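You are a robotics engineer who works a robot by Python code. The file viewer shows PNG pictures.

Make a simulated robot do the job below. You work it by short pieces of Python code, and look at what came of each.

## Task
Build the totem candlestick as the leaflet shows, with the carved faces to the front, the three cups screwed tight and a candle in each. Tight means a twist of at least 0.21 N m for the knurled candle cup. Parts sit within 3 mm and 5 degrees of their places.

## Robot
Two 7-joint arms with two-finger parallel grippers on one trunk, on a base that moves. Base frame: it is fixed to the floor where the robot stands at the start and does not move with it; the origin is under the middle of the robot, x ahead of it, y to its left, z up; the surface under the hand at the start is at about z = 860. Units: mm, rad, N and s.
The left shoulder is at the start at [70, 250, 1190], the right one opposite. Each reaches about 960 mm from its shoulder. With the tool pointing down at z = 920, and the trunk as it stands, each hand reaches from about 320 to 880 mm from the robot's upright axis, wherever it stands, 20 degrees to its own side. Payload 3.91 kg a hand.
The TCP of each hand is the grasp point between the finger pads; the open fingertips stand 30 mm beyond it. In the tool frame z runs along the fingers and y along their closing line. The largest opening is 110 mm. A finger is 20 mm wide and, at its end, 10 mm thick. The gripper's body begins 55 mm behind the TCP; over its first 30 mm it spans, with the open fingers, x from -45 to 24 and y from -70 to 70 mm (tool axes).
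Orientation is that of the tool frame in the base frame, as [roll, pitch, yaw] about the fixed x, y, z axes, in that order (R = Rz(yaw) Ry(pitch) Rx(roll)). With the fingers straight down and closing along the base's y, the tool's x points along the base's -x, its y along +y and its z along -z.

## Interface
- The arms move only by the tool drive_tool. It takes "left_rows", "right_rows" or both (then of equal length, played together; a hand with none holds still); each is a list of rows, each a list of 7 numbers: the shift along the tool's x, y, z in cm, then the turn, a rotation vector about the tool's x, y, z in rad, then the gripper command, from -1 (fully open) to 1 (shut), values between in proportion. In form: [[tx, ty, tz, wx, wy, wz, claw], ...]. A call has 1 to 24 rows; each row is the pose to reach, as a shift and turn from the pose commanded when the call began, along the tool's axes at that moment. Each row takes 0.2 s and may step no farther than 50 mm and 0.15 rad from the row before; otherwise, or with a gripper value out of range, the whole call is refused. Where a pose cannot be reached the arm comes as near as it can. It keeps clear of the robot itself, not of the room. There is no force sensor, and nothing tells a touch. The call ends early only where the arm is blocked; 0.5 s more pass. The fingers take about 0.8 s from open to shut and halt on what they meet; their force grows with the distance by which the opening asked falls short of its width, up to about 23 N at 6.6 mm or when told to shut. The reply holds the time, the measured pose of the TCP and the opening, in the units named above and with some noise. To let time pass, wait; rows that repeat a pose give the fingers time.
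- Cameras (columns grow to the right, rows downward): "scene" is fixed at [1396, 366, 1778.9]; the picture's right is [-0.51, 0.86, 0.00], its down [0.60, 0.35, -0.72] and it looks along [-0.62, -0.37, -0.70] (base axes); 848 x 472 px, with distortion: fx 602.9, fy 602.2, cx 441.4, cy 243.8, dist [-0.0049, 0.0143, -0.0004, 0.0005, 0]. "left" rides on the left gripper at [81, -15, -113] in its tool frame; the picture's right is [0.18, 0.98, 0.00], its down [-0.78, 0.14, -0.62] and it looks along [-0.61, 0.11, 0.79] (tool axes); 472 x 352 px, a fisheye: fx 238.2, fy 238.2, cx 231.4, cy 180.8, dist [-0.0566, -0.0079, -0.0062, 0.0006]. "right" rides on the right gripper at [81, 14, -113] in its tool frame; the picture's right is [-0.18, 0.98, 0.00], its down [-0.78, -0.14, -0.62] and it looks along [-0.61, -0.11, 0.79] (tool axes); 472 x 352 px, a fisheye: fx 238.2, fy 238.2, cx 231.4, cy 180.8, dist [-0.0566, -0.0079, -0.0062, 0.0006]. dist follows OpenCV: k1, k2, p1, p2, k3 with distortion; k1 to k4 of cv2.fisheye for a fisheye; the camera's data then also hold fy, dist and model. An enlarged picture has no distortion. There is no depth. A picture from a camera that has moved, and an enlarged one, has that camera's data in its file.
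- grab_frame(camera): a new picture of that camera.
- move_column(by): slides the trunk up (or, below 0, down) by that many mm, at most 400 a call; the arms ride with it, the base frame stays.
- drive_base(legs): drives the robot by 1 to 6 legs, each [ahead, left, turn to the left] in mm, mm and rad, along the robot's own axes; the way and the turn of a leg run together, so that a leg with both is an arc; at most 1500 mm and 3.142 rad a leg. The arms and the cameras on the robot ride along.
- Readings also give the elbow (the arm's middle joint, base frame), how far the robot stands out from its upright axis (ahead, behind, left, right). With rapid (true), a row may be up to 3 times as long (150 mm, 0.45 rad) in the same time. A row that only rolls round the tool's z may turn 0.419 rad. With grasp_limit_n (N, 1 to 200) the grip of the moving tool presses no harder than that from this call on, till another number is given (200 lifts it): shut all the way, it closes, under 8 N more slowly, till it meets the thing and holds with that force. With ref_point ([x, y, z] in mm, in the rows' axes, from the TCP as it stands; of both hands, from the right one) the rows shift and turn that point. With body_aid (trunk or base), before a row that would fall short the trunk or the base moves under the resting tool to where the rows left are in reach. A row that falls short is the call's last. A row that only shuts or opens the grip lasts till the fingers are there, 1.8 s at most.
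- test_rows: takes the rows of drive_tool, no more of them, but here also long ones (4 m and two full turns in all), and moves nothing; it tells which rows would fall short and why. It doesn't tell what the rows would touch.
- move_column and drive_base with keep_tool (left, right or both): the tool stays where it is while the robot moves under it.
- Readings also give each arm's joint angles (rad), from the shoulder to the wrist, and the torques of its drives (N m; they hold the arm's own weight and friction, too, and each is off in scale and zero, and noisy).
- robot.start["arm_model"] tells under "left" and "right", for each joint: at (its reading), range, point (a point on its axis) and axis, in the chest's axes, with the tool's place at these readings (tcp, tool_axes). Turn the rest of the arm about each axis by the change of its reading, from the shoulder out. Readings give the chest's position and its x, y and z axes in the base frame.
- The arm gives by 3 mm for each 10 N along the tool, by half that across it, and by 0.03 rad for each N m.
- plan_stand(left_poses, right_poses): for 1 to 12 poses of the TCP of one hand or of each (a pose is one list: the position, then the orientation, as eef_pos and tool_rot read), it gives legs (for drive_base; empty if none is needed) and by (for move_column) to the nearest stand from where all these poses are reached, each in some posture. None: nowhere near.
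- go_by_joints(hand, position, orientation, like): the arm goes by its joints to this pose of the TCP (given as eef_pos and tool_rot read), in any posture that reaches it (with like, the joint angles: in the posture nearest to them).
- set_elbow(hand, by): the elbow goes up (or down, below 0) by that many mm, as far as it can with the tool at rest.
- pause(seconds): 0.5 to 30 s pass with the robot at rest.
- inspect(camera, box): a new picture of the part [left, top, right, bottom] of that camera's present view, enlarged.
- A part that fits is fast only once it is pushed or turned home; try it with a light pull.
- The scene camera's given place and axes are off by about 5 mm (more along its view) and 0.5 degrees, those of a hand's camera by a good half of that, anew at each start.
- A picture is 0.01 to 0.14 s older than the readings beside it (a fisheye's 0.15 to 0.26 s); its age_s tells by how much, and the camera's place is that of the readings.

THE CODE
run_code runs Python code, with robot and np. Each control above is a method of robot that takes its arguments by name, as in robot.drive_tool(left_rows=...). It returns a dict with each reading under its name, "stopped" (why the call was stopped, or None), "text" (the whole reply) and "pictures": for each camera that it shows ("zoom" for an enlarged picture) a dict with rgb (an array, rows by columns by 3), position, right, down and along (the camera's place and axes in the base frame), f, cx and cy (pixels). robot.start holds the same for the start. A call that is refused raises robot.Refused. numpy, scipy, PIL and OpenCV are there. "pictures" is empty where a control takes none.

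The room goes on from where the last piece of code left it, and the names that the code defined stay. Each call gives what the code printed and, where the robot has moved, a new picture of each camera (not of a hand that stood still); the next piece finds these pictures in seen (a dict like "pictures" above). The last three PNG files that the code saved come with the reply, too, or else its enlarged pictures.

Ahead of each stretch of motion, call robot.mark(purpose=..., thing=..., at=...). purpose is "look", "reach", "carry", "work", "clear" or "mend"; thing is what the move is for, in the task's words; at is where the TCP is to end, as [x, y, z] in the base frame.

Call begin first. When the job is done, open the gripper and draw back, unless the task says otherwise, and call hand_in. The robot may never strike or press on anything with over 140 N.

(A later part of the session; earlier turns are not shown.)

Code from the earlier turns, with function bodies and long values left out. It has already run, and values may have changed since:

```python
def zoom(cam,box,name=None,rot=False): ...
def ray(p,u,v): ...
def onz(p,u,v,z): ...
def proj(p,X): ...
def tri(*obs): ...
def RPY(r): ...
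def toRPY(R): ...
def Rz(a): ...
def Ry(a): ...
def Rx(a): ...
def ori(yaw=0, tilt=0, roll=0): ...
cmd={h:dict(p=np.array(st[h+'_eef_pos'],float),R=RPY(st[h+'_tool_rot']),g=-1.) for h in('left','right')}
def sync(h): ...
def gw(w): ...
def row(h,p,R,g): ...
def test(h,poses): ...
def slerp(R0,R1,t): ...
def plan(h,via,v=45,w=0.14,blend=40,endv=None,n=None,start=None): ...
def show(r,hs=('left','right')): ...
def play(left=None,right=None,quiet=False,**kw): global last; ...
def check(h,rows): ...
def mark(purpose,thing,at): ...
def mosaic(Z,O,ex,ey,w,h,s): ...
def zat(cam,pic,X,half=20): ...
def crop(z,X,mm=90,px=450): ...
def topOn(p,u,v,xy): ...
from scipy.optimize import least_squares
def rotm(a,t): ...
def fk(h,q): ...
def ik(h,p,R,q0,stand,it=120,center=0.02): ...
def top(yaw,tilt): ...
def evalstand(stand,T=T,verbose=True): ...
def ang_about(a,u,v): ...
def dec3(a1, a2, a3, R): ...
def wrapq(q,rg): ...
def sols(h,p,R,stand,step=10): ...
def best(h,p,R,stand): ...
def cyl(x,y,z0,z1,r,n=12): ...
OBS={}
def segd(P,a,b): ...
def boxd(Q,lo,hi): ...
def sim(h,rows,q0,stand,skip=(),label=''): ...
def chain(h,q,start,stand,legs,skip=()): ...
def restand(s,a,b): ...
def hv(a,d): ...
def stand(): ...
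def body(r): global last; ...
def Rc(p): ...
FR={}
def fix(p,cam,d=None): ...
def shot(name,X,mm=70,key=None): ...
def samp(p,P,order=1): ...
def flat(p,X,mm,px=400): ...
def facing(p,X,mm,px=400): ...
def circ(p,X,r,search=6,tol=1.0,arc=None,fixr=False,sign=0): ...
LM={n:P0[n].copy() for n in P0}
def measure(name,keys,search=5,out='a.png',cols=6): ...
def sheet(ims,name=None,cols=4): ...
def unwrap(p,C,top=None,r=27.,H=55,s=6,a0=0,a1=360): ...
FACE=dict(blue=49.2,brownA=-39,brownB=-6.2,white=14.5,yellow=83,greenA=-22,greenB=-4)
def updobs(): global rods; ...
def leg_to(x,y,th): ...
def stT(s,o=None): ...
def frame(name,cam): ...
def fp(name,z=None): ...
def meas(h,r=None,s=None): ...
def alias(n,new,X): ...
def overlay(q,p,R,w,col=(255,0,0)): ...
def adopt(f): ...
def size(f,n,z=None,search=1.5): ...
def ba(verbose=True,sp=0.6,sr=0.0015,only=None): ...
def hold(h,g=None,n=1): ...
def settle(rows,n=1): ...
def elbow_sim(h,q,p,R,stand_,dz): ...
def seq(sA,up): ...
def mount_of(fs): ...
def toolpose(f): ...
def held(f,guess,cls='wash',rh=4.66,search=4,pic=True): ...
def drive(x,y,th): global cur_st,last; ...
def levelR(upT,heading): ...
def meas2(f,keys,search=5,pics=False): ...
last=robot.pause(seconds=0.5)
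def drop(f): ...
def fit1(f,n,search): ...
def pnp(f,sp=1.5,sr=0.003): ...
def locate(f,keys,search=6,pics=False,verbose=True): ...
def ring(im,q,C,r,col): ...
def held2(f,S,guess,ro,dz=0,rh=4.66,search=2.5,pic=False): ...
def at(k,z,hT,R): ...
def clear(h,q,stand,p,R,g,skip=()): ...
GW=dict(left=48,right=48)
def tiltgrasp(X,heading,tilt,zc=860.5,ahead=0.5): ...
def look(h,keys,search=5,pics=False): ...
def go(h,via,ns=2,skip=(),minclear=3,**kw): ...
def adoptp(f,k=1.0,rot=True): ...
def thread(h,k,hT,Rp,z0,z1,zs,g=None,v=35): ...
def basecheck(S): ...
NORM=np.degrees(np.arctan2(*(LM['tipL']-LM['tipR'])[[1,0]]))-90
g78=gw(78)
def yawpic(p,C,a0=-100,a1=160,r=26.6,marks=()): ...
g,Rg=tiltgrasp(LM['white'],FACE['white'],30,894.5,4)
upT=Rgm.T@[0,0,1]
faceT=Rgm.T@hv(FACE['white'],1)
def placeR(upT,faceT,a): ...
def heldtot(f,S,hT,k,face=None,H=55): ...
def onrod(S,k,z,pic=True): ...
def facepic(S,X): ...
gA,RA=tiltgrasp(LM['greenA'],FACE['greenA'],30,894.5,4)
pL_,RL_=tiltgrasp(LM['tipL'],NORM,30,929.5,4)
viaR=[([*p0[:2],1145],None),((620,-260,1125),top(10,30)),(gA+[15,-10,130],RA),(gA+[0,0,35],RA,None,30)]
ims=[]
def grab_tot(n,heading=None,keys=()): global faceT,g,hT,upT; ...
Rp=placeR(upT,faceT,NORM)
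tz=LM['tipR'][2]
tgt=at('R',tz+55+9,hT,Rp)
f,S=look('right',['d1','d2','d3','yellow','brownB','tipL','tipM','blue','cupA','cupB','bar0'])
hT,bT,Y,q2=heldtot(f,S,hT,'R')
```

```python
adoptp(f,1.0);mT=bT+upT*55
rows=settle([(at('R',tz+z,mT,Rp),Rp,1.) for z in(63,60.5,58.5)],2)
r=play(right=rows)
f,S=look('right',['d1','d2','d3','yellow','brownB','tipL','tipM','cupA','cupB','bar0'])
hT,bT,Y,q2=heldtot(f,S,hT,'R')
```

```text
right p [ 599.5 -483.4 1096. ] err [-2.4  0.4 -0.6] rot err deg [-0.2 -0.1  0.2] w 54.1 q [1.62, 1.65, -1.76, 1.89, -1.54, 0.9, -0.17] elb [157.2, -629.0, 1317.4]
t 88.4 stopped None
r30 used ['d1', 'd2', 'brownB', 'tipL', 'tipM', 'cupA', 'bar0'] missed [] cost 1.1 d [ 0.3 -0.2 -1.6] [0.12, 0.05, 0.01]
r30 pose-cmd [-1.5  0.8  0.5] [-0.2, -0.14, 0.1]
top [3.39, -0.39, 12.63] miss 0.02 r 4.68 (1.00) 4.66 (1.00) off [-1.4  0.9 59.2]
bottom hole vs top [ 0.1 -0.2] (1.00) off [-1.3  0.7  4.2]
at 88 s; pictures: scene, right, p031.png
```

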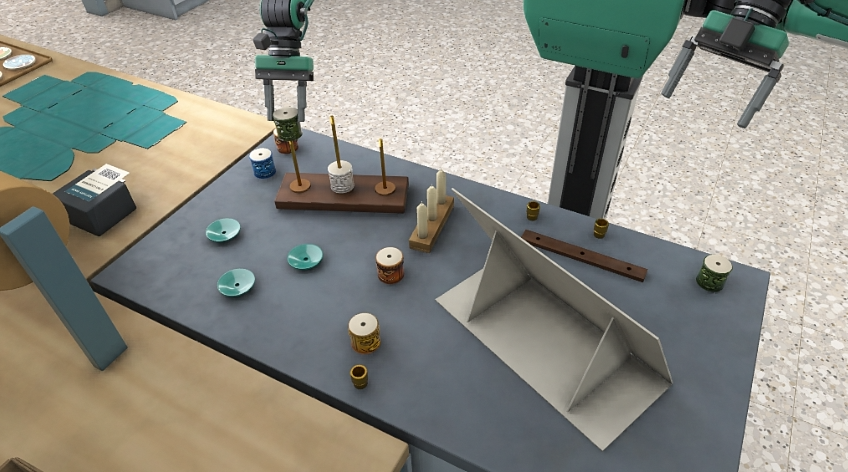

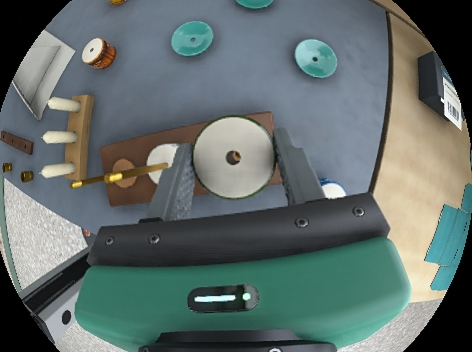

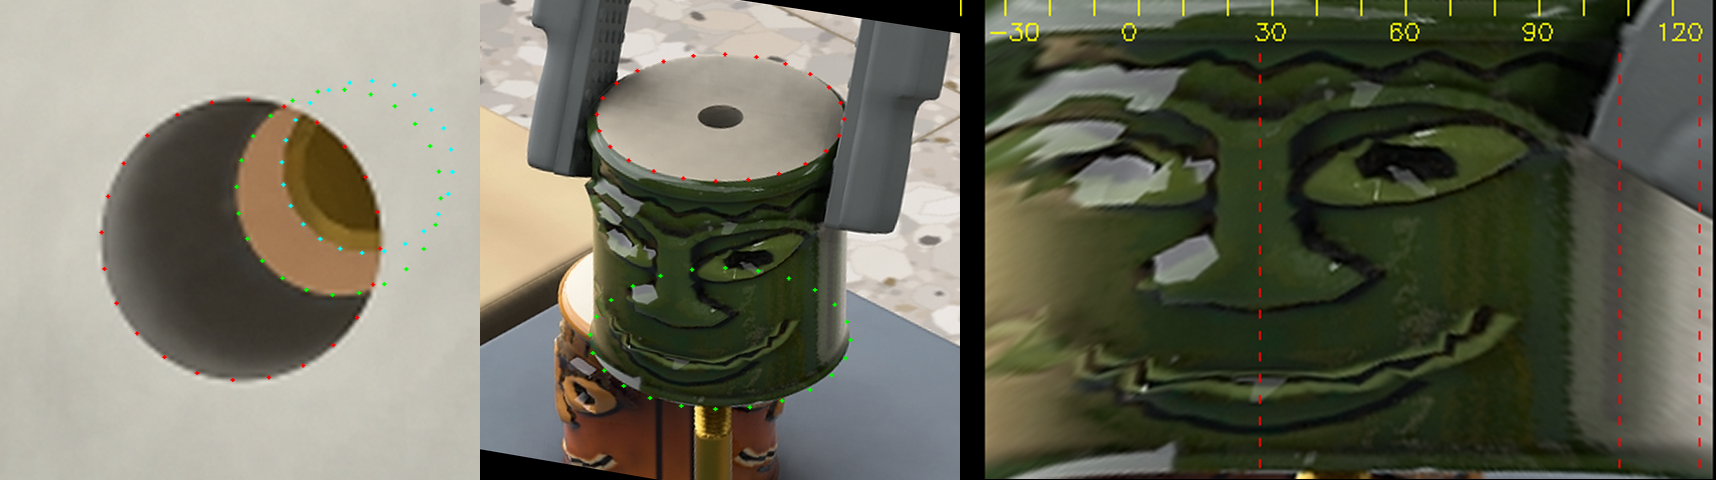

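```python
adoptp(f,0.65);mT=bT+upT*55
def inhand_shift(hT,rh=4.66):
    frame('tmp','right');p,R=toolpose('tmp');X=p+R@hT;q=fp('tmp',shot('tmp',X,80))
    C,r,e,sh,im=circ(q,X,rh,3,tol=0.1*rh if rh<10 else 1.2);print('in hand: shift',(C-X)[:2],'r %.2f (%.2f)'%(r,sh),'pose-cmd',p-cmd['right']['p'])
    return np.linalg.norm((C-X)[:2]),r,p-cmd['right']['p']
rows=[(at('R',tz+z,mT,Rp),Rp,1.) for z in(57.5,55,52,48,44,44)]
r=play(right=rows)
d,rr,e=inhand_shift(hT,25.47)
assert d<1.2 and abs(rr-25.47)<0.3 and e[2]<3.5
rows=plan('right',[(at('R',960,mT,Rp),Rp,None,35),(at('R',950.5,mT,Rp),Rp,None,8)],blend=4)
r=play(right=rows+[(rows[-1][0],Rp,1.),(rows[-1][0],Rp,g78)])
frame('Sx','scene');basecheck('Sx');onrod('Sx','R',949.5);
```

```text
right p [ 599.7 -483.3 1081.9] err [-2.2  0.5 -0.1] rot err deg [ 0.2  0.2 -0.3] w 54.1 q [1.59, 1.64, -1.78, 1.88, -1.54, 0.87, -0.16] elb [164.3, -623.8, 1313.7]
t 89.7 stopped None
in hand: shift [0. 0.] r 25.50 (1.00) pose-cmd [-1.1  0.2  1. ]
right p [ 598.8 -481.7  961. ] err [-3.1  2.1  1.3] rot err deg [ 0.2  0.2 -0.4] w 78.4 q [1.38, 1.52, -1.9, 1.77, -1.59, 0.54, -0.17] elb [205.3, -622.6, 1305.0]
t 91.6 stopped None
tips [('R', True, [-0.02, -0.02]), ('M', False, [0.04, 0.04]), ('L', True, [0.01, 0.03])]
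top ring off [-0.6  0.5] (0.94) -> height 949.5 side 0.8
at 92 s; pictures: scene, right, p032.png
```

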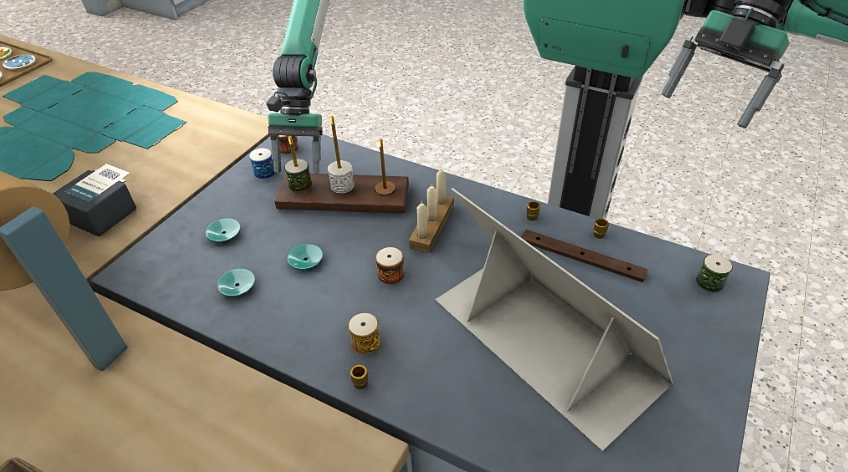

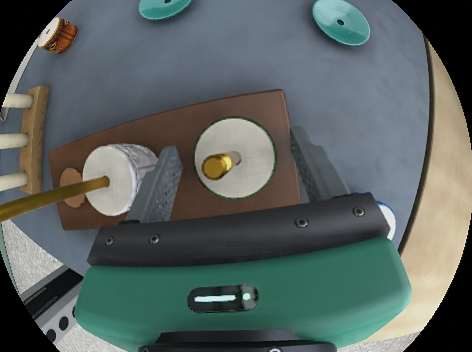

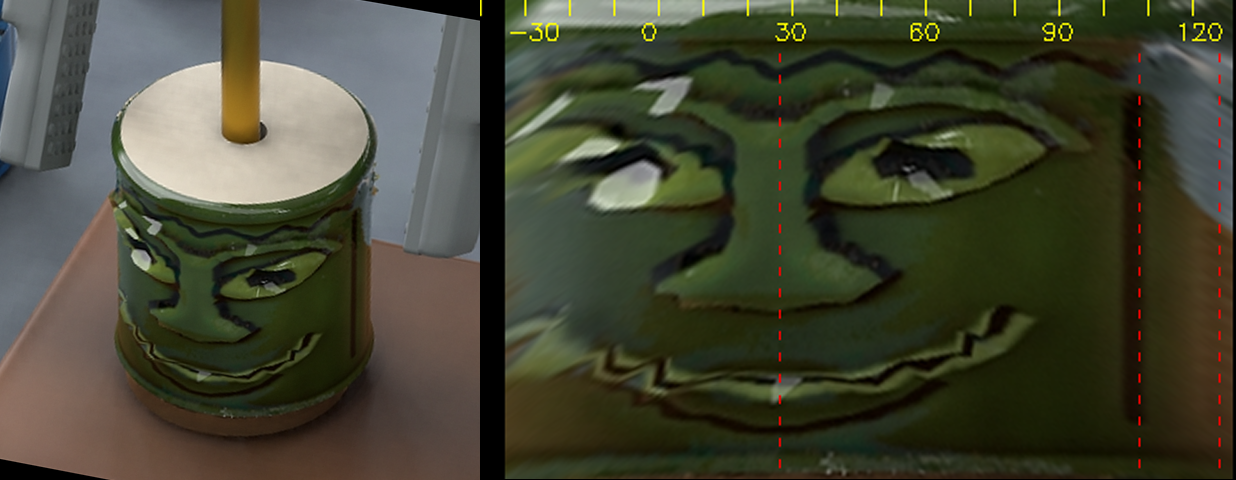

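```python
OBS['greenA']=cyl(*LM['tipR'][:2],895,950,29,24)
sA=stand();sB=(sA[0],sA[1],38,sA[3])
gB,RB=tiltgrasp(LM['greenB'],FACE['greenB'],30,894.5,4)
pre=restand(dict(p=gB+[0,0,75],R=RB,g=g78),sB,sA);print(pre['p'])
p0=cmd['right']['p']
viaR=[([*p0[:2],1095],None),((690,-380,1120),None),((600,-170,1100),top(5,30)),((510,0,1030),top(-20,30)),(pre['p'],pre['R'])]
q,s=chain('right',last['right_joint angles'],cmd['right'],sA,[('pre',viaR)])
q,s=chain('right',q,restand(s,sA,sB),sB,[('down',[(gB,None)]),('up',[(gB+[0,0,85],None,1)])],skip=('greenB',))
sA2=(sA[0],sA[1],5,sA[3])
q,s=chain('right',q,restand(s,sB,sA2),sA2,[('toL',[((505,0,1060),top(-10,30)),((570,-190,1135),top(20,30)),(pL_+[0,0,170],RL_),(pL_+[0,0,140],RL_)]),('down',[(pL_,None)])])
print(check('right',plan('right',viaR)))
```

```text
[ 558.8  162.6 1000.5]
pre rows 21 err 0.0 margin (0.17, 6) q [1.28, -0.07, -1.67, 1.51, -2.24, 1.84, 2.31] elb [ 509. -147. 1206.] [(9.7, 'fing', 'greenA'), (17.5, 'body', 'rodR'), (22.4, 'fing', 'white')]
down rows 3 err 0.0 margin (0.2, 6) q [1.19, -0.09, -1.76, 1.41, -2.31, 1.73, 2.31] elb [ 507.  130. 1170.] [(157.4, 'upper', 'leaflet'), (178.1, 'fing', 'cupB'), (242.9, 'upper', 'cupA')]
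up rows 3 err 0.0 margin (0.16, 6) q [1.29, -0.07, -1.66, 1.52, -2.22, 1.85, 2.3] elb [ 523.  134. 1211.] [(158.4, 'upper', 'leaflet'), (191.3, 'fing', 'cupB'), (253.0, 'upper', 'cupA')]
toL rows 14 err 0.0 margin (0.12, 4) q [1.58, 1.59, -1.78, 2.39, -1.97, 0.97, 0.52] elb [ 182. -624. 1317.] [(46.9, 'fing', 'rodL'), (55.4, 'fing', 'rodM'), (70.0, 'fing', 'leaflet')]
down rows 5 err 0.0 margin (0.13, 4) q [1.35, 1.45, -1.99, 2.24, -2.42, 0.68, 0.78] elb [ 232. -614. 1298.] [(13.8, 'body', 'rodL'), (29.8, 'fing', 'white'), (36.9, 'body', 'rodM')]
every row is in reach
at 92 s; pictures: scene
```

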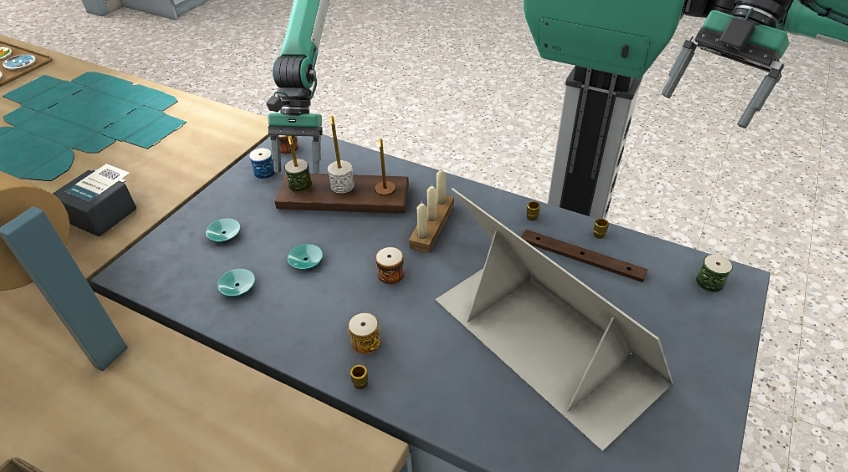

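```python
mark('reach','green totem',gB)
r=go('right',viaR,ns=0,blend=[22,60,70,60])
drive(sA[0],sA[1],38)
r=go('right',[(gB+[0,0,36],RB)],v=20)
f,S=look('right',['greenB','bar2','bar1','cupB'],8)
sheet([yawpic(fp('S',FR['S']['Z']['greenB_full']),LM['greenB'],-90,90,26.3,marks=[FACE['greenB']+k for k in(-81,0,81)])])
```

```text
rows 20 err 0.0 margin (0.17, 6) q [1.28, -0.07, -1.67, 1.51, -2.24, 1.84, 2.31] elb [ 509. -148. 1206.] [(9.8, 'fing', 'greenA'), (18.3, 'body', 'rodR'), (22.5, 'fing', 'white')]
right p [ 561.9  164.  1004. ] err [3.1 1.4 3.5] rot err deg [ 0.2 -0.   0.2] w 78.4 q [1.36, -0.07, -1.74, 1.52, -2.14, 1.78, 2.35] elb [515.9, -143.3, 1232.9]
t 96.8 stopped None
[46.4, 9.5, 0.676] None 98.9
 rows 4 err 0.0 margin (0.24, 6) q [1.3, -0.09, -1.79, 1.46, -2.19, 1.73, 2.36] elb [ 520.  141. 1210.] [(17.5, 'fing', 'greenB'), (169.3, 'upper', 'leaflet'), (185.4, 'fing', 'cupB')]
right p [392.4 420.4 961.5] err [-1.9 -0.1  0. ] rot err deg [-0.1  0.   0.1] w 78.4 q [1.31, -0.08, -1.78, 1.49, -2.19, 1.74, 2.37] elb [521.5, 139.0, 1213.5]
t 100.7 stopped None
r31 used ['greenB', 'bar2', 'bar1', 'cupB'] missed [] cost 0.3 d [0.7 0.  0.3] [0.01, 0.05, -0.03]
r31 pose-cmd [-1.5  0.3  0.8] [-0.12, 0.12, 0.13]
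at 101 s; pictures: scene, right, left, p033.png
```

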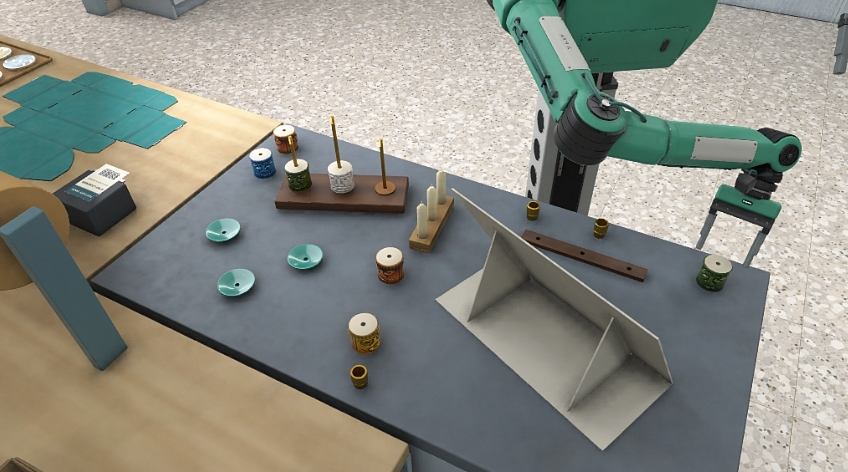

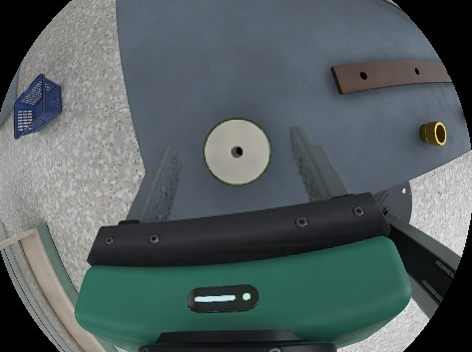

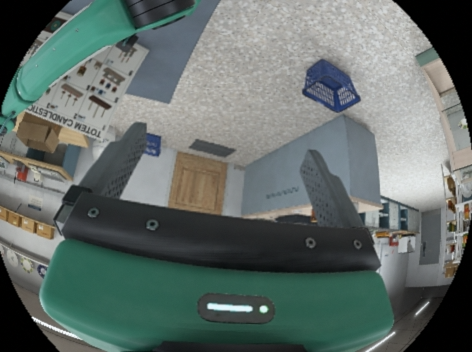

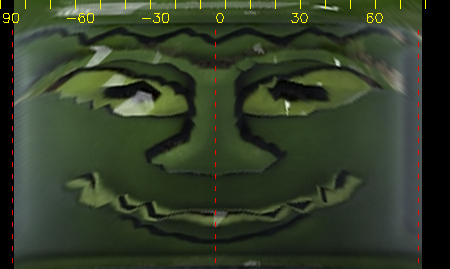

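```python
FACE['greenB']=-4.3
adoptp(f,0.8);ba(False)
grab_tot('greenB')
mark('carry','green totem',at('L',950,hT,top(NORM,30)))
r=go('right',[(g+[0,0,85],None)],ns=0,v=35)
drive(35,40,12)
Rp=placeR(upT,faceT,NORM);tz=LM['tipL'][2];tgt=at('L',tz+55+10,hT,Rp)
print(cmd['right']['p'])
r=go('right',[((510,30,1070),top(-5,30)),((560,-190,1140),top(20,30)),(tgt+[0,0,32],Rp),(tgt,Rp,None,18)],blend=[70,60,14])
f,S=look('right',['d1','d2','d3','yellow','brownB','tipR','tipM','blue','brownA','cupA','cupB','bar0','bar1'],8)
ba();print(toolpose(f)[0]-cmd['right']['p'])
hT,bT,Y,q2=heldtot(f,S,hT,'L')
```

```text
right p [394.4 419.6 926.3] err [ 0.1 -0.9  0.8] rot err deg [ 0.2 -0.2 -0.2] w 54.3 q [1.26, -0.09, -1.82, 1.44, -2.23, 1.69, 2.38] elb [512.5, 140.9, 1192.9]
t 103.0 stopped None
 rows 4 err 0.0 margin (0.21, 6) q [1.36, -0.08, -1.73, 1.52, -2.13, 1.8, 2.36] elb [ 528.  142. 1234.] [(166.9, 'upper', 'leaflet'), (192.1, 'fing', 'cupB'), (270.5, 'upper', 'cupA')]
right p [ 391.3  420.4 1011.8] err [-3.  -0.1  1.3] rot err deg [ 0.2 -0.  -0.2] w 54.3 q [1.39, -0.07, -1.75, 1.54, -2.11, 1.79, 2.39] elb [530.8, 143.3, 1239.6]
t 104.2 stopped None
[28.7, 44.7, 0.208] None 106.4
[ 529.6  248.4 1010.3]
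 rows 16 err 0.0 margin (0.09, 4) q [1.79, 1.86, -1.93, 2.37, -1.87, 1.01, 0.31] elb [ 137. -583. 1291.] [(49.8, 'fing', 'rodL'), (55.9, 'fing', 'rodM'), (98.4, 'fing', 'leaflet')]
right p [ 509.3 -308.8 1101.9] err [-0.4 -2.  -1.9] rot err deg [ 0.  -0.4 -0.2] w 54.3 q [1.71, 1.87, -1.85, 2.39, -1.87, 0.99, 0.32] elb [136.1, -588.2, 1296.0]
t 110.3 stopped None
r32 used ['d1', 'd2', 'brownB', 'tipR', 'tipM', 'blue', 'brownA', 'cupA', 'cupB', 'bar0', 'bar1'] missed [] cost 1.8 d [-0.9 -0.3 -0. ] [0.07, -0.03, -0.06]
r32 pose-cmd [-1.2 -1.5 -2. ] [0.02, -0.27, -0.07]
cost 57.1 n 159 worst [(('r2', 'cupB'), 0.26), (('r2', 'bar2'), 0.2), (('r3', 'cupA'), 0.15), (('r9', 'cupB'), 0.15)] size res [1.0, -3.0, 0.0, 3.0, -2.0, -1.0, -0.0, -10.0] {'wash': 23.84, 'tot': 25.46}
scene [ 4.   0.3 -0. ] [-0.24, -0.08, 0.17]
left [ 3.  -0.3  4.3] [0.14, 0.13, -0.18]
right [-1.7 -0.4 -1.3] [0.09, 0.05, 0.13]
r29 [-0.7  0.2  0.3] [0.02, 0.05, -0.04]
r30 [ 0.4 -0.1 -1.4] [0.09, 0.05, -0.0]
r31 [ 0.  -0.1  0.3] [-0.0, 0.02, 0.0]
r32 [-0.   0.  -0.1] [0.07, -0.03, -0.01]
stand 4 [-0.2  0.5] 0.05
[-1.2 -2.4 -2. ]
top [3.53, -0.27, 15.07] miss 0.06 r 4.65 (1.00) 4.65 (1.00) off [-0.9 -1.4 61.8]
bottom hole vs top [-0.2  0.2] (1.00) off [-1.1 -1.2  6.8]
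at 110 s; pictures: scene, right, left, p034.png
```

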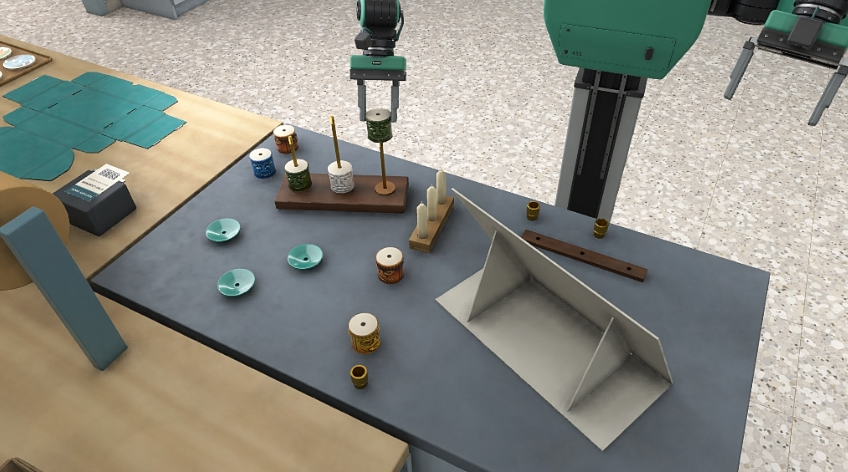

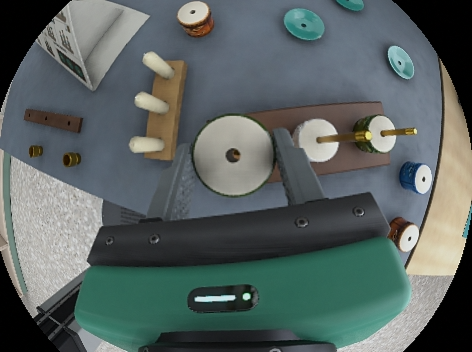

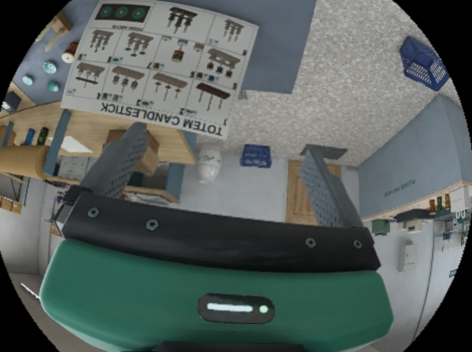

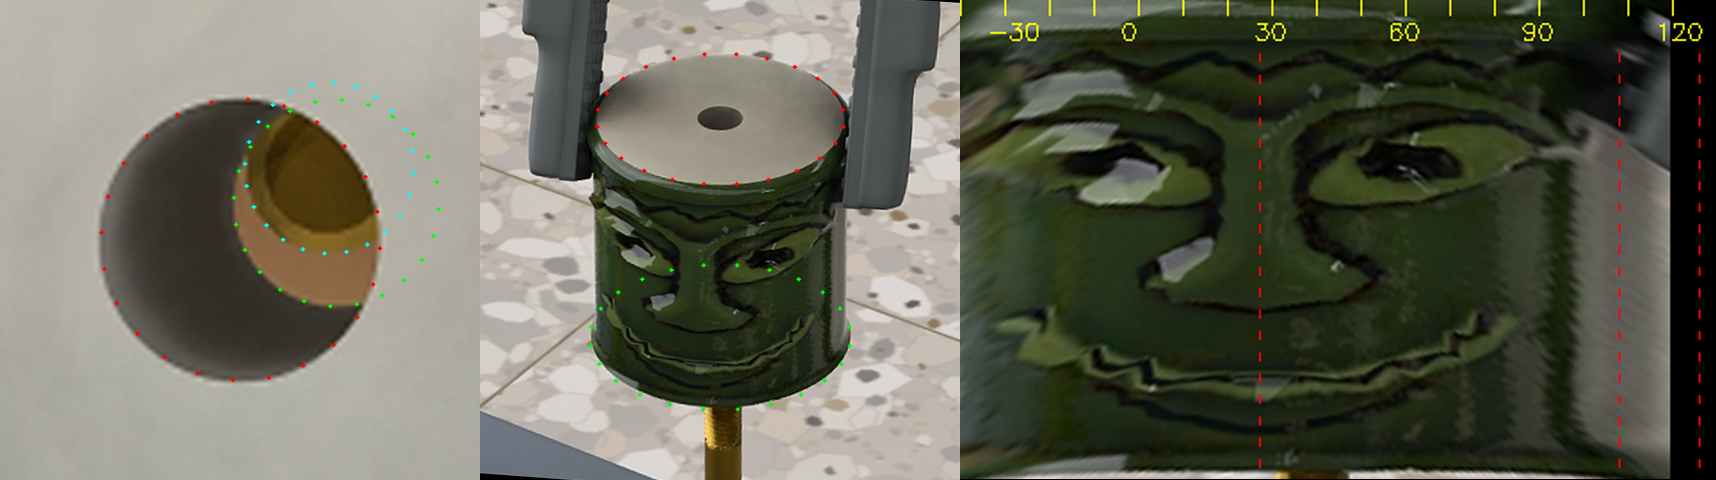

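```python
updobs();tz=LM['tipL'][2];print(tz,LM['tipM'])
adoptp(f,0.9);mT=bT+upT*55
def seat_tot(k,ztop,gopen=g78):
    tz=LM['tip'+k][2];p0=cmd['right']['p'];z0=(p0+Rp@mT)[2]
    zs=[z for z in(61,58.5,55.5,52,48,44,44) if tz+z<z0-0.5]
    r=play(right=[(at(k,tz+z,mT,Rp),Rp,1.) for z in zs])
    d,rr,e=inhand_shift(hT,25.47)
    assert d<1.2 and abs(rr-25.47)<0.3 and e[2]<3.5
    cmd['right']['p']=cmd['right']['p']+0.4*e*[1,1,0]
    rows=plan('right',[(at(k,min(ztop+10,tz+43),mT,Rp),Rp,None,35),(at(k,ztop+0.3,mT,Rp),Rp,None,8)],blend=4);sim('right',rows,last['right_joint angles'],stand())
    r=play(right=rows+[(rows[-1][0],Rp,1.),(rows[-1][0],Rp,gopen)])
    frame('Sx','scene');basecheck('Sx');onrod('Sx',k,ztop)
seat_tot('L',tz-79)
```

```text
1028.79077062987 [ 564.4 -390.5 1083.8]
right p [ 511.2 -306.4 1084.3] err [1.3 0.6 0.3] rot err deg [ 0.1  0.4 -0.1] w 54.3 q [1.75, 1.85, -1.96, 2.38, -1.92, 0.96, 0.34] elb [143.3, -586.3, 1293.0]
t 112.8 stopped None
in hand: shift [-0.   0.1] r 25.51 (0.97) pose-cmd [1.6 1.  1.7]
 rows 6 err 0.0 margin (0.16, 4) q [1.65, 1.7, -2.28, 2.23, -2.31, 0.62, 0.58] elb [ 195. -581. 1303.] [(13.7, 'body', 'rodL'), (29.4, 'fing', 'white'), (36.2, 'body', 'rodM')]
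right p [ 506.2 -307.7  963.7] err [-3.7 -0.7  2.4] rot err deg [0.2 0.5 0. ] w 78.1 q [1.57, 1.7, -2.21, 2.25, -2.33, 0.62, 0.6] elb [193.9, -583.0, 1307.8]
t 114.7 stopped None
tips [('R', True, [0.01, 0.0]), ('M', True, [0.04, 0.06]), ('L', True, [-0.03, 0.04])]
top ring off [-0.2  0.7] (0.94) -> height 949.6 side 0.7
at 115 s; pictures: scene, right, p035.png
```

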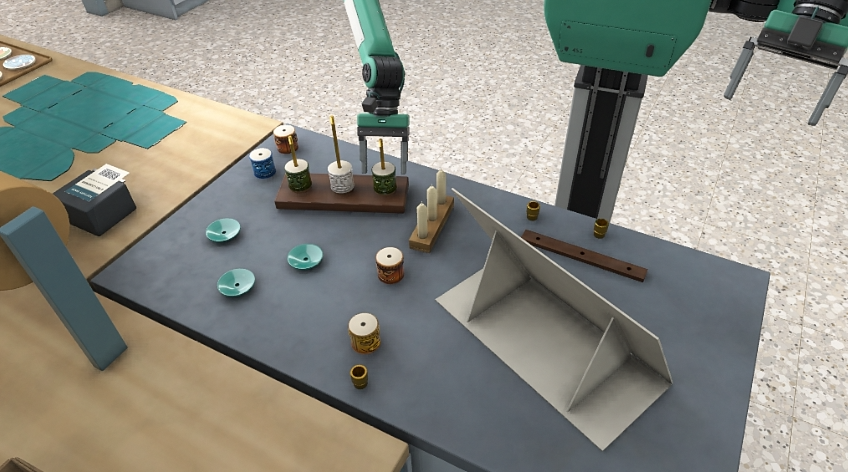

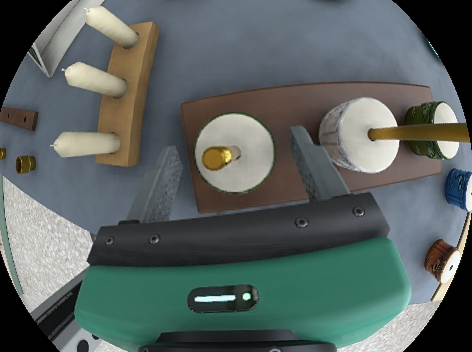

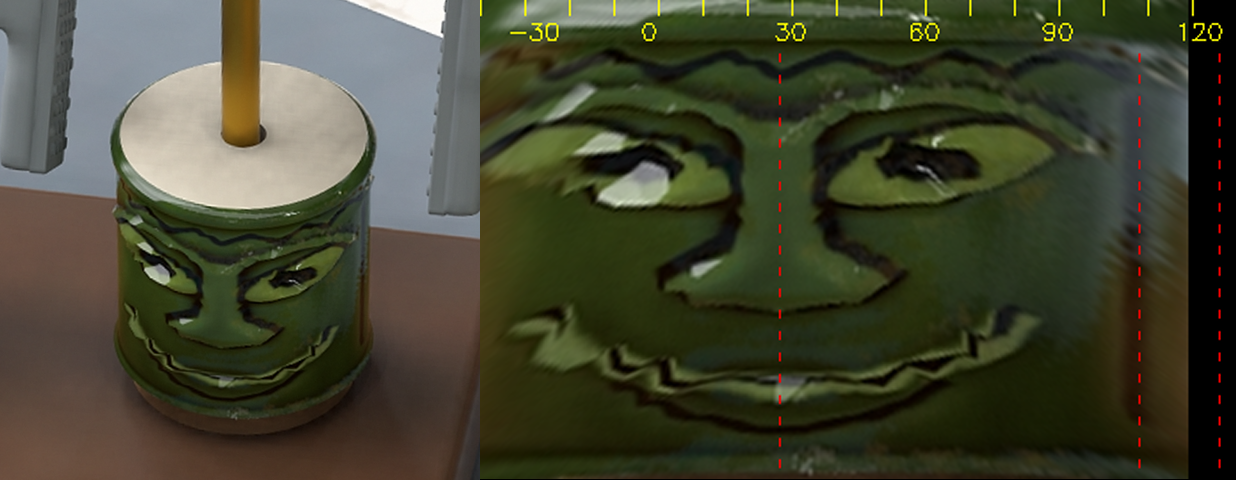

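```python
OBS['greenB']=cyl(*LM['tipL'][:2],895,950,29,24)
frame('Sx','scene');X=LM['bar1'];q=fp('Sx',shot('Sx',X,300))
bd=(LM['bar2']-LM['bar0']);BA=np.degrees(np.arctan2(bd[1],bd[0]));print(BA,np.linalg.norm(bd),LM['bar0'],LM['bar1'],LM['bar2'])
a,b=np.meshgrid(np.arange(-140,140,.2),np.arange(-30,30,.2));sheet([samp(q,X+a[...,None]*hv(BA,1)+b[...,None]*hv(BA-90,1))])
Rb=top(BA,0);gb=LM['bar1']-hv(BA,45);gb[2]=891.8;g56=gw(58)
p0=cmd['right']['p']
viaB=[([*p0[:2],1095],None),((520,-120,1080),top(55,15),g56),(gb+[0,-10,100],Rb),(gb+[0,0,25],Rb,None,30)]
Rq=top(NORM+90,0);pq=LM['tipM']-hv(NORM+90,45);pq[2]=950+31.8
chain('right',last['right_joint angles'],cmd['right'],stand(),[('bar',viaB),('down',[(gb,None)]),('carry',[(gb+[0,-15,130],None,1),((540,-200,1150),top(105,0)),(pq+[0,0,175],Rq),(pq+[0,0,145],Rq)]),('down',[(pq,None)])]);
```

```text
93.48344992942255 199.64516567779816 [472.5  67.4 870.3] [466.4 167.  870.3] [460.3 266.7 870.2]
bar rows 16 err 0.0 margin (0.13, 4) q [1.42, 0.31, -2.0, 1.86, -1.86, 1.17, 0.22] elb [ 543. -208. 1258.] [(10.1, 'fing', 'greenB'), (19.7, 'body', 'rodL'), (21.6, 'fing', 'white')]
down rows 1 err 0.0 margin (0.55, 3) q [1.38, 0.3, -2.02, 1.82, -1.89, 1.14, 0.21] elb [ 540. -204. 1242.] [(44.5, 'fing', 'cupB'), (68.2, 'fing', 'leaflet'), (73.5, 'body', 'cupA')]
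carry rows 18 err 0.0 margin (0.29, 4) q [1.92, 1.59, -1.93, 1.83, -1.58, 1.56, -1.6] elb [ 243. -573. 1320.] [(42.5, 'fing', 'rodM'), (51.0, 'fing', 'cupB'), (74.5, 'fing', 'cupA')]
down rows 5 err 0.0 margin (0.43, 3) q [1.72, 1.51, -2.13, 1.75, -1.64, 1.17, -1.58] elb [ 272. -565. 1319.] [(9.9, 'body', 'rodR'), (15.6, 'fing', 'white'), (17.0, 'body', 'rodM')]
at 115 s; pictures: p036.png
```

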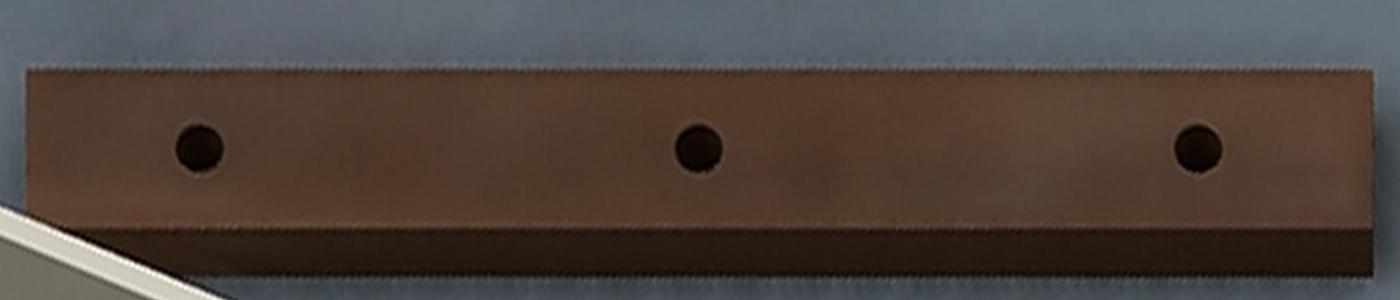

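```python
mark('reach','cross bar',gb)
r=go('right',viaB,blend=[22,70,45])
f,S=look('right',['bar0','bar1','bar2','cupA','cupB'],5,True)
```

```text
rows 16 err 0.0 margin (0.13, 4) q [1.42, 0.31, -2.0, 1.86, -1.86, 1.17, 0.21] elb [ 543. -208. 1257.] [(10.2, 'fing', 'greenB'), (19.8, 'body', 'rodL'), (21.6, 'fing', 'white')]
right p [468.2 122.8 918.8] err [-1.   0.7  2. ] rot err deg [0.2 0.3 0.1] w 58.0 q [1.38, 0.33, -1.94, 1.88, -1.89, 1.22, 0.21] elb [542.8, -219.7, 1242.2]
t 119.0 stopped None
r33 used ['bar0', 'bar1', 'cupB'] missed ['cupA'] cost 0.9 d [-0.1  1.  -1.6] [0.01, 0.01, -0.08]
r33 pose-cmd [-0.6  1.   3.1] [0.08, 0.48, 0.06]
at 119 s; pictures: scene, right, p037.png
```

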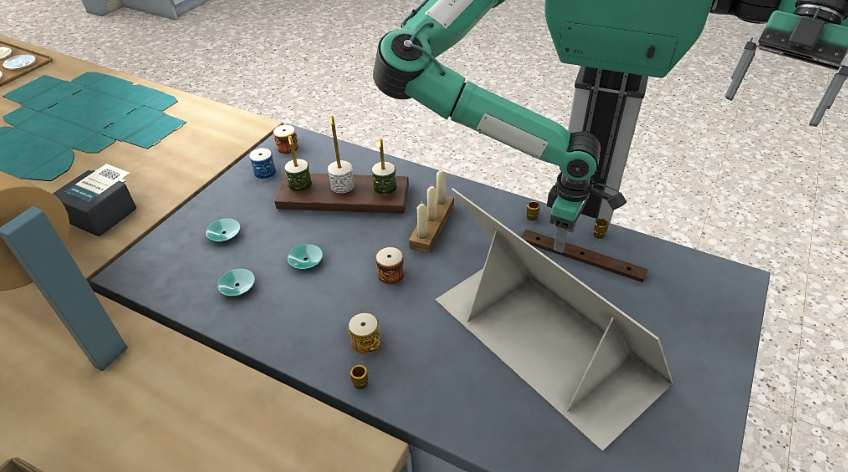

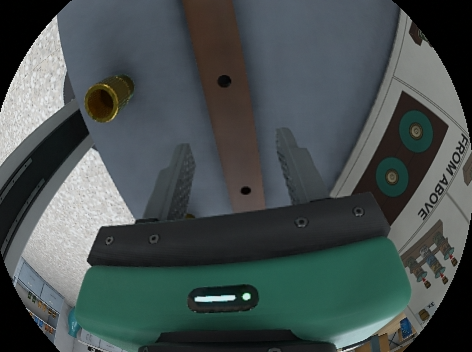

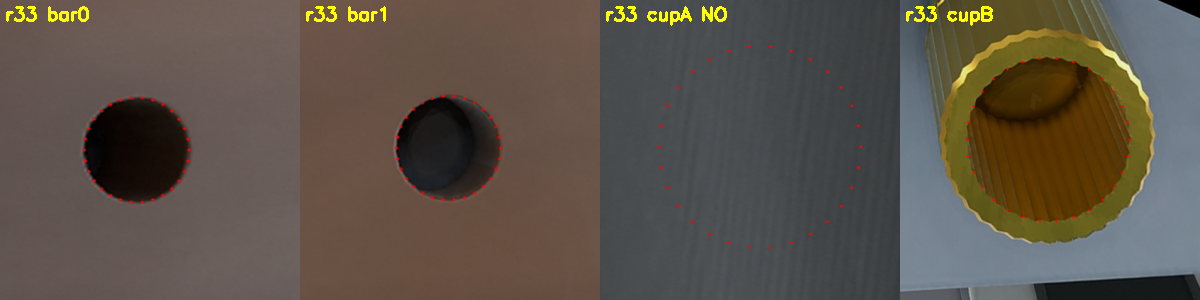

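```python
adoptp(f,0.7)
rows=plan('right',[(gb,Rb)],v=14)+[(gb,Rb,g56),(gb,Rb,1.)]
r=play(right=rows,grasp_limit_n=200)
assert 27<r['right_gripper_width']<34
GW['right']=32
f0,S0_=look('right',['cupB'])
pg,Rgm=toolpose(f0);upT=Rgm.T@[0,0,1];faceT=Rgm.T@hv(BA,1);hT=Rgm.T@(LM['bar1']-pg);print(hT,faceT*100,upT*100);hT[1]=0;faceT=np.array([1.,0,0]);drop(f0)
Rp=placeR(upT,faceT,NORM+90);tz=LM['tipM'][2];tgt=at('M',tz+10+9,hT,Rp)
mark('carry','cross bar',at('M',960,hT,Rp))
r=go('right',[(gb+[0,-10,140],None,None,35),((535,-170,1160),top(103,0)),(tgt+[0,0,32],Rp),(tgt,Rp,None,18)],blend=[60,70,14])
f,S=look('right',['d1','d2','d3','yellow','brownB','tipR','tipL','blue','brownA','cupA','cupB'],5)
```

```text
right p [468.1 121.5 893. ] err [-1.1 -0.6  1.2] rot err deg [-0.2 -0.1  0.1] w 31.2 q [1.35, 0.31, -1.96, 1.84, -1.93, 1.2, 0.21] elb [535.1, -216.1, 1227.0]
t 120.5 stopped None
r34 used ['cupB'] missed [] cost 0.7 d [0.3 1.5 0.7] [-0.04, 0.02, -0.03]
r34 pose-cmd [ 0.5 -1.3  2.1] [-0.39, -0.21, 0.06]
[46.5 -0.4 23.3] [100.    0.1  -0.7] [  -0.7    0.3 -100. ]
 rows 20 err 0.0 margin (0.29, 4) q [1.82, 1.59, -1.83, 1.83, -1.58, 1.56, -1.6] elb [ 242. -573. 1319.] [(38.3, 'fing', 'rodM'), (54.6, 'fing', 'cupB'), (77.7, 'fing', 'cupA')]
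right p [ 584.5 -430.7 1126.9] err [-1.   1.   0.5] rot err deg [ 0.1 -0.1  0.2] w 31.2 q [1.68, 1.61, -1.68, 1.86, -1.58, 1.56, -1.58] elb [237.9, -578.8, 1321.1]
t 125.8 stopped None
r35 used ['d1', 'd2', 'd3', 'brownA'] missed ['yellow', 'tipR', 'blue'] cost 1.4 d [-0.7  0.8  1.1] [-0.12, -0.08, 0.04]
r35 pose-cmd [-1.6  0.8  0.9] [0.02, -0.08, 0.08]
at 126 s; pictures: scene, right, 538_zoom.png, 539_zoom.png, 540_zoom.png
```

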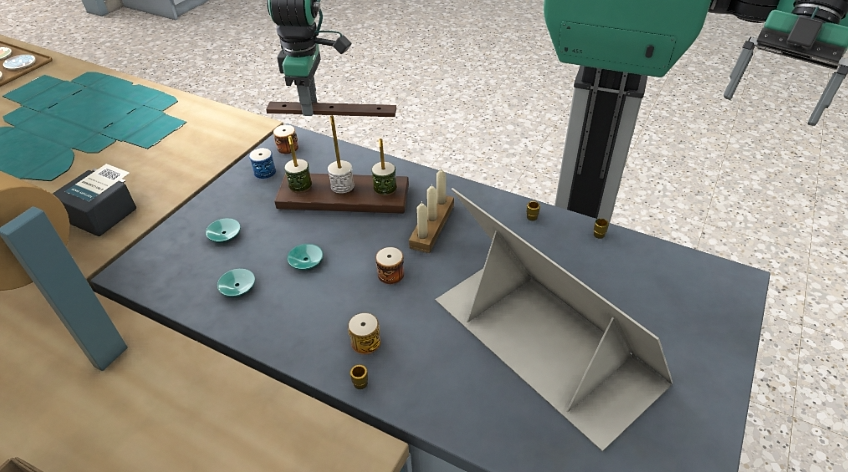

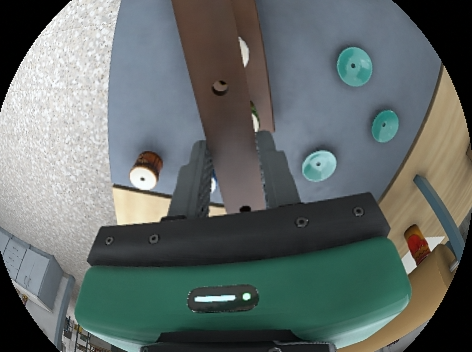

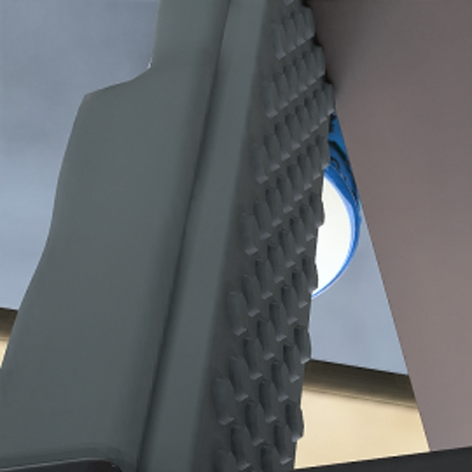

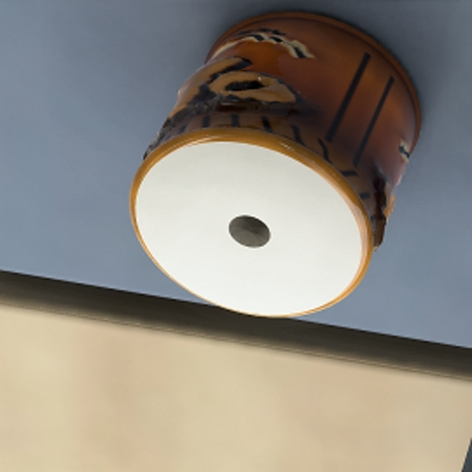

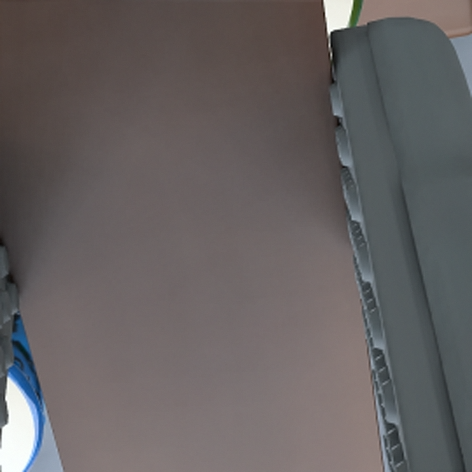

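```python
def barfit(f,S,hT,dT,skipmid=False):
    p,R=toolpose(f);C0=p+R@hT;d0=R@dT;obs=[];ims=[]
    for s in(-1,0,1):
        X=C0+s*99.8*d0;q=fp(S,shot(S,X,50));C,r,e,sh,im=circ(q,X,4.78,3,tol=0.2,fixr=skipmid and s==0);ims.append(im)
        if sh>0.8 or (skipmid and s==0 and sh>0.5): obs.append((s*99.8,0,*ray(q,*proj(q,C))))
    qm=fp(f,shot(f,C0,40));C,r,e,sh,im=circ(qm,C0,4.78,2.5,tol=0.2,fixr=skipmid);ims.append(im)
    if sh>0.55: obs.append((0,0,*ray(qm,*proj(qm,C))))
    X=C0-99.8*d0;q=fp(f,shot(f,X,50));a=np.degrees(np.arctan2(d0[1],d0[0]));C,r,e,sh,im=circ(q,X,4.78,2,arc=(a-70,a+70),fixr=True);ims.append(im)
    if sh>0.7: obs.append((-99.8,0,*ray(q,*proj(q,C))))
    def res(x):
        d=d0+x[3]*np.cross([0,0,1],d0)+[0,0,x[4]];d/=np.linalg.norm(d)
        return np.concatenate([np.cross(C0+x[:3]+s*d-o,u) for s,_,o,u in obs]+[x[3:]*2])
    s=least_squares(res,np.zeros(5));x=s.x;d=d0+x[3]*np.cross([0,0,1],d0)+[0,0,x[4]];d/=np.linalg.norm(d);C=C0+x[:3]
    print(len(obs),'obs, rms %.2f'%np.sqrt(np.mean(s.fun**2)),'yaw %.2f (want %.2f) pitch %.2f'%(np.degrees(np.arctan2(d[1],d[0])),NORM+90,np.degrees(np.arcsin(d[2]))))
    for k,sg in zip('RML',(-1,0,1)): print(k,C+sg*99.8*d-LM['tip'+k])
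    sheet(ims,cols=5);return R.T@(C-p),R.T@d
NORM=np.degrees(np.arctan2(*(LM['tipL']-LM['tipR'])[[1,0]]))-90
hT,dT=barfit(f,S,hT,faceT);print(hT,dT*100)
```

```text
5 obs, rms 0.05 yaw 117.25 (want 117.20) pitch -0.09
R [-1.9  0.8 76. ]
M [-2.   0.8 20.8]
L [-2.1  0.7 75.7]
[46.6 -0.3 22.4] [100.    0.   -0.6]
at 126 s; pictures: p038.png
```

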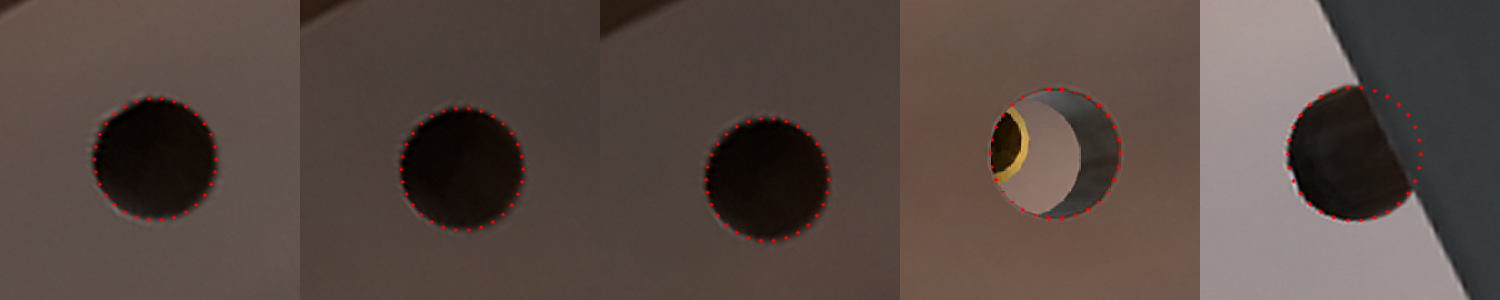

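```python
adoptp(f,0.9);p,R=toolpose(f)
upT=np.cross(dT,np.cross(R.T@[0,0,1],dT));upT/=np.linalg.norm(upT);Rp=placeR(upT,dT,NORM+90)
rows=[(at('M',tz+z,hT,Rp),Rp,1.) for z in(18,15,12.5,10,7,3,-2,-2)]
r=play(right=rows)
frame('tmp','right');p,R=toolpose('tmp');print('pose-cmd',p-cmd['right']['p']);assert (p-cmd['right']['p'])[2]<3
frame('Sx','scene');X=p+R@hT;sheet([facing(fp('Sx',shot('Sx',X,300)),X,300,1200)['rgb'][400:800]])
```

```text
right p [ 585.1 -432.  1103.9] err [-0.7 -0.2 -0.6] rot err deg [ 0.  -0.1  0.1] w 31.2 q [1.64, 1.6, -1.7, 1.85, -1.59, 1.51, -1.59] elb [240.0, -574.8, 1318.4]
t 127.5 stopped None
pose-cmd [0.8 0.9 0.7]
at 128 s; pictures: scene, right, p039.png
```

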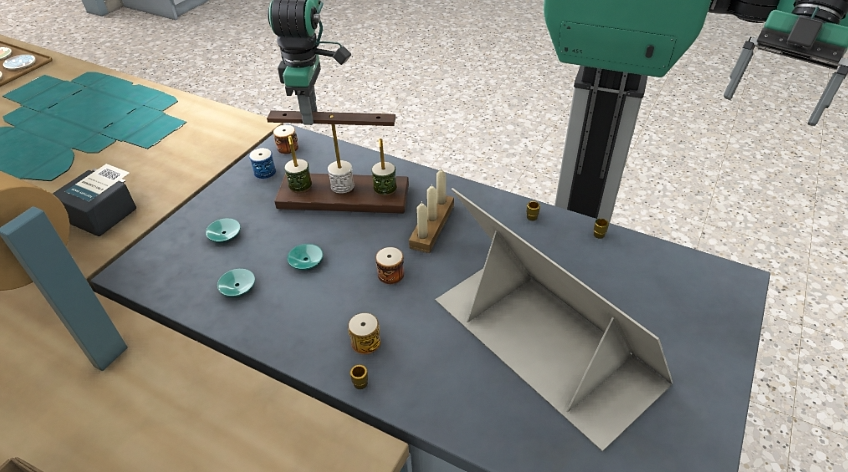

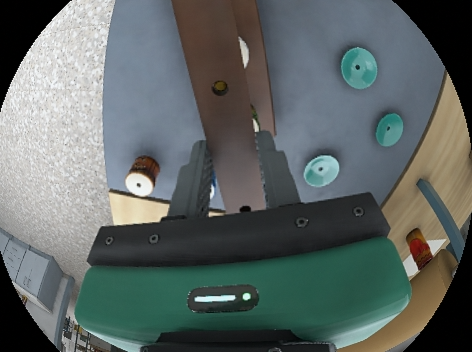

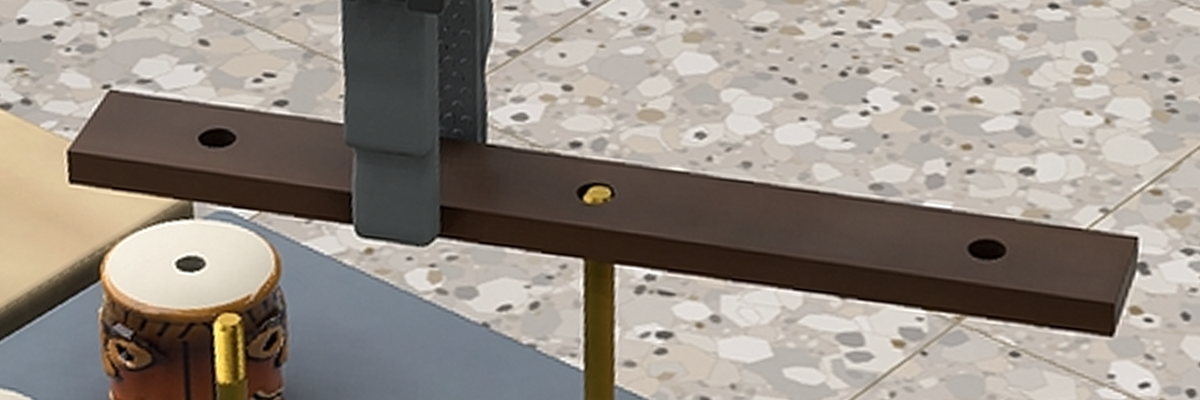

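```python
to=LM['tipR'][2]
rows=settle(plan('right',[(at('M',to+14,hT,Rp),Rp)],v=16),2)
r=play(right=rows)
f,S=look('right',['d1','d2','d3','brownA','blue'],5)
h2,d2_=barfit(f,S,hT,dT,True);print(h2,d2_*100)
```

```text
right p [ 585.6 -431.7 1065.4] err [-0.2  0.1 -0. ] rot err deg [ 0.  -0.1  0.1] w 31.2 q [1.57, 1.59, -1.74, 1.84, -1.62, 1.4, -1.58] elb [242.8, -574.4, 1317.4]
t 128.8 stopped None
r36 used ['d1', 'd2', 'd3', 'brownA'] missed ['blue'] cost 1.2 d [0.1 0.2 2.1] [-0.07, -0.0, -0.08]
r36 pose-cmd [-0.   0.3  0.4] [0.03, -0.04, 0.1]
5 obs, rms 0.07 yaw 117.32 (want 117.20) pitch 1.10
R [ 0.3  0.  13.2]
M [  0.1  -0.1 -39.9]
L [-0.  -0.3 17.1]
[46.2 -0.3 21.6] [100.   -0.   -2.5]
at 129 s; pictures: scene, right, p040.png
```

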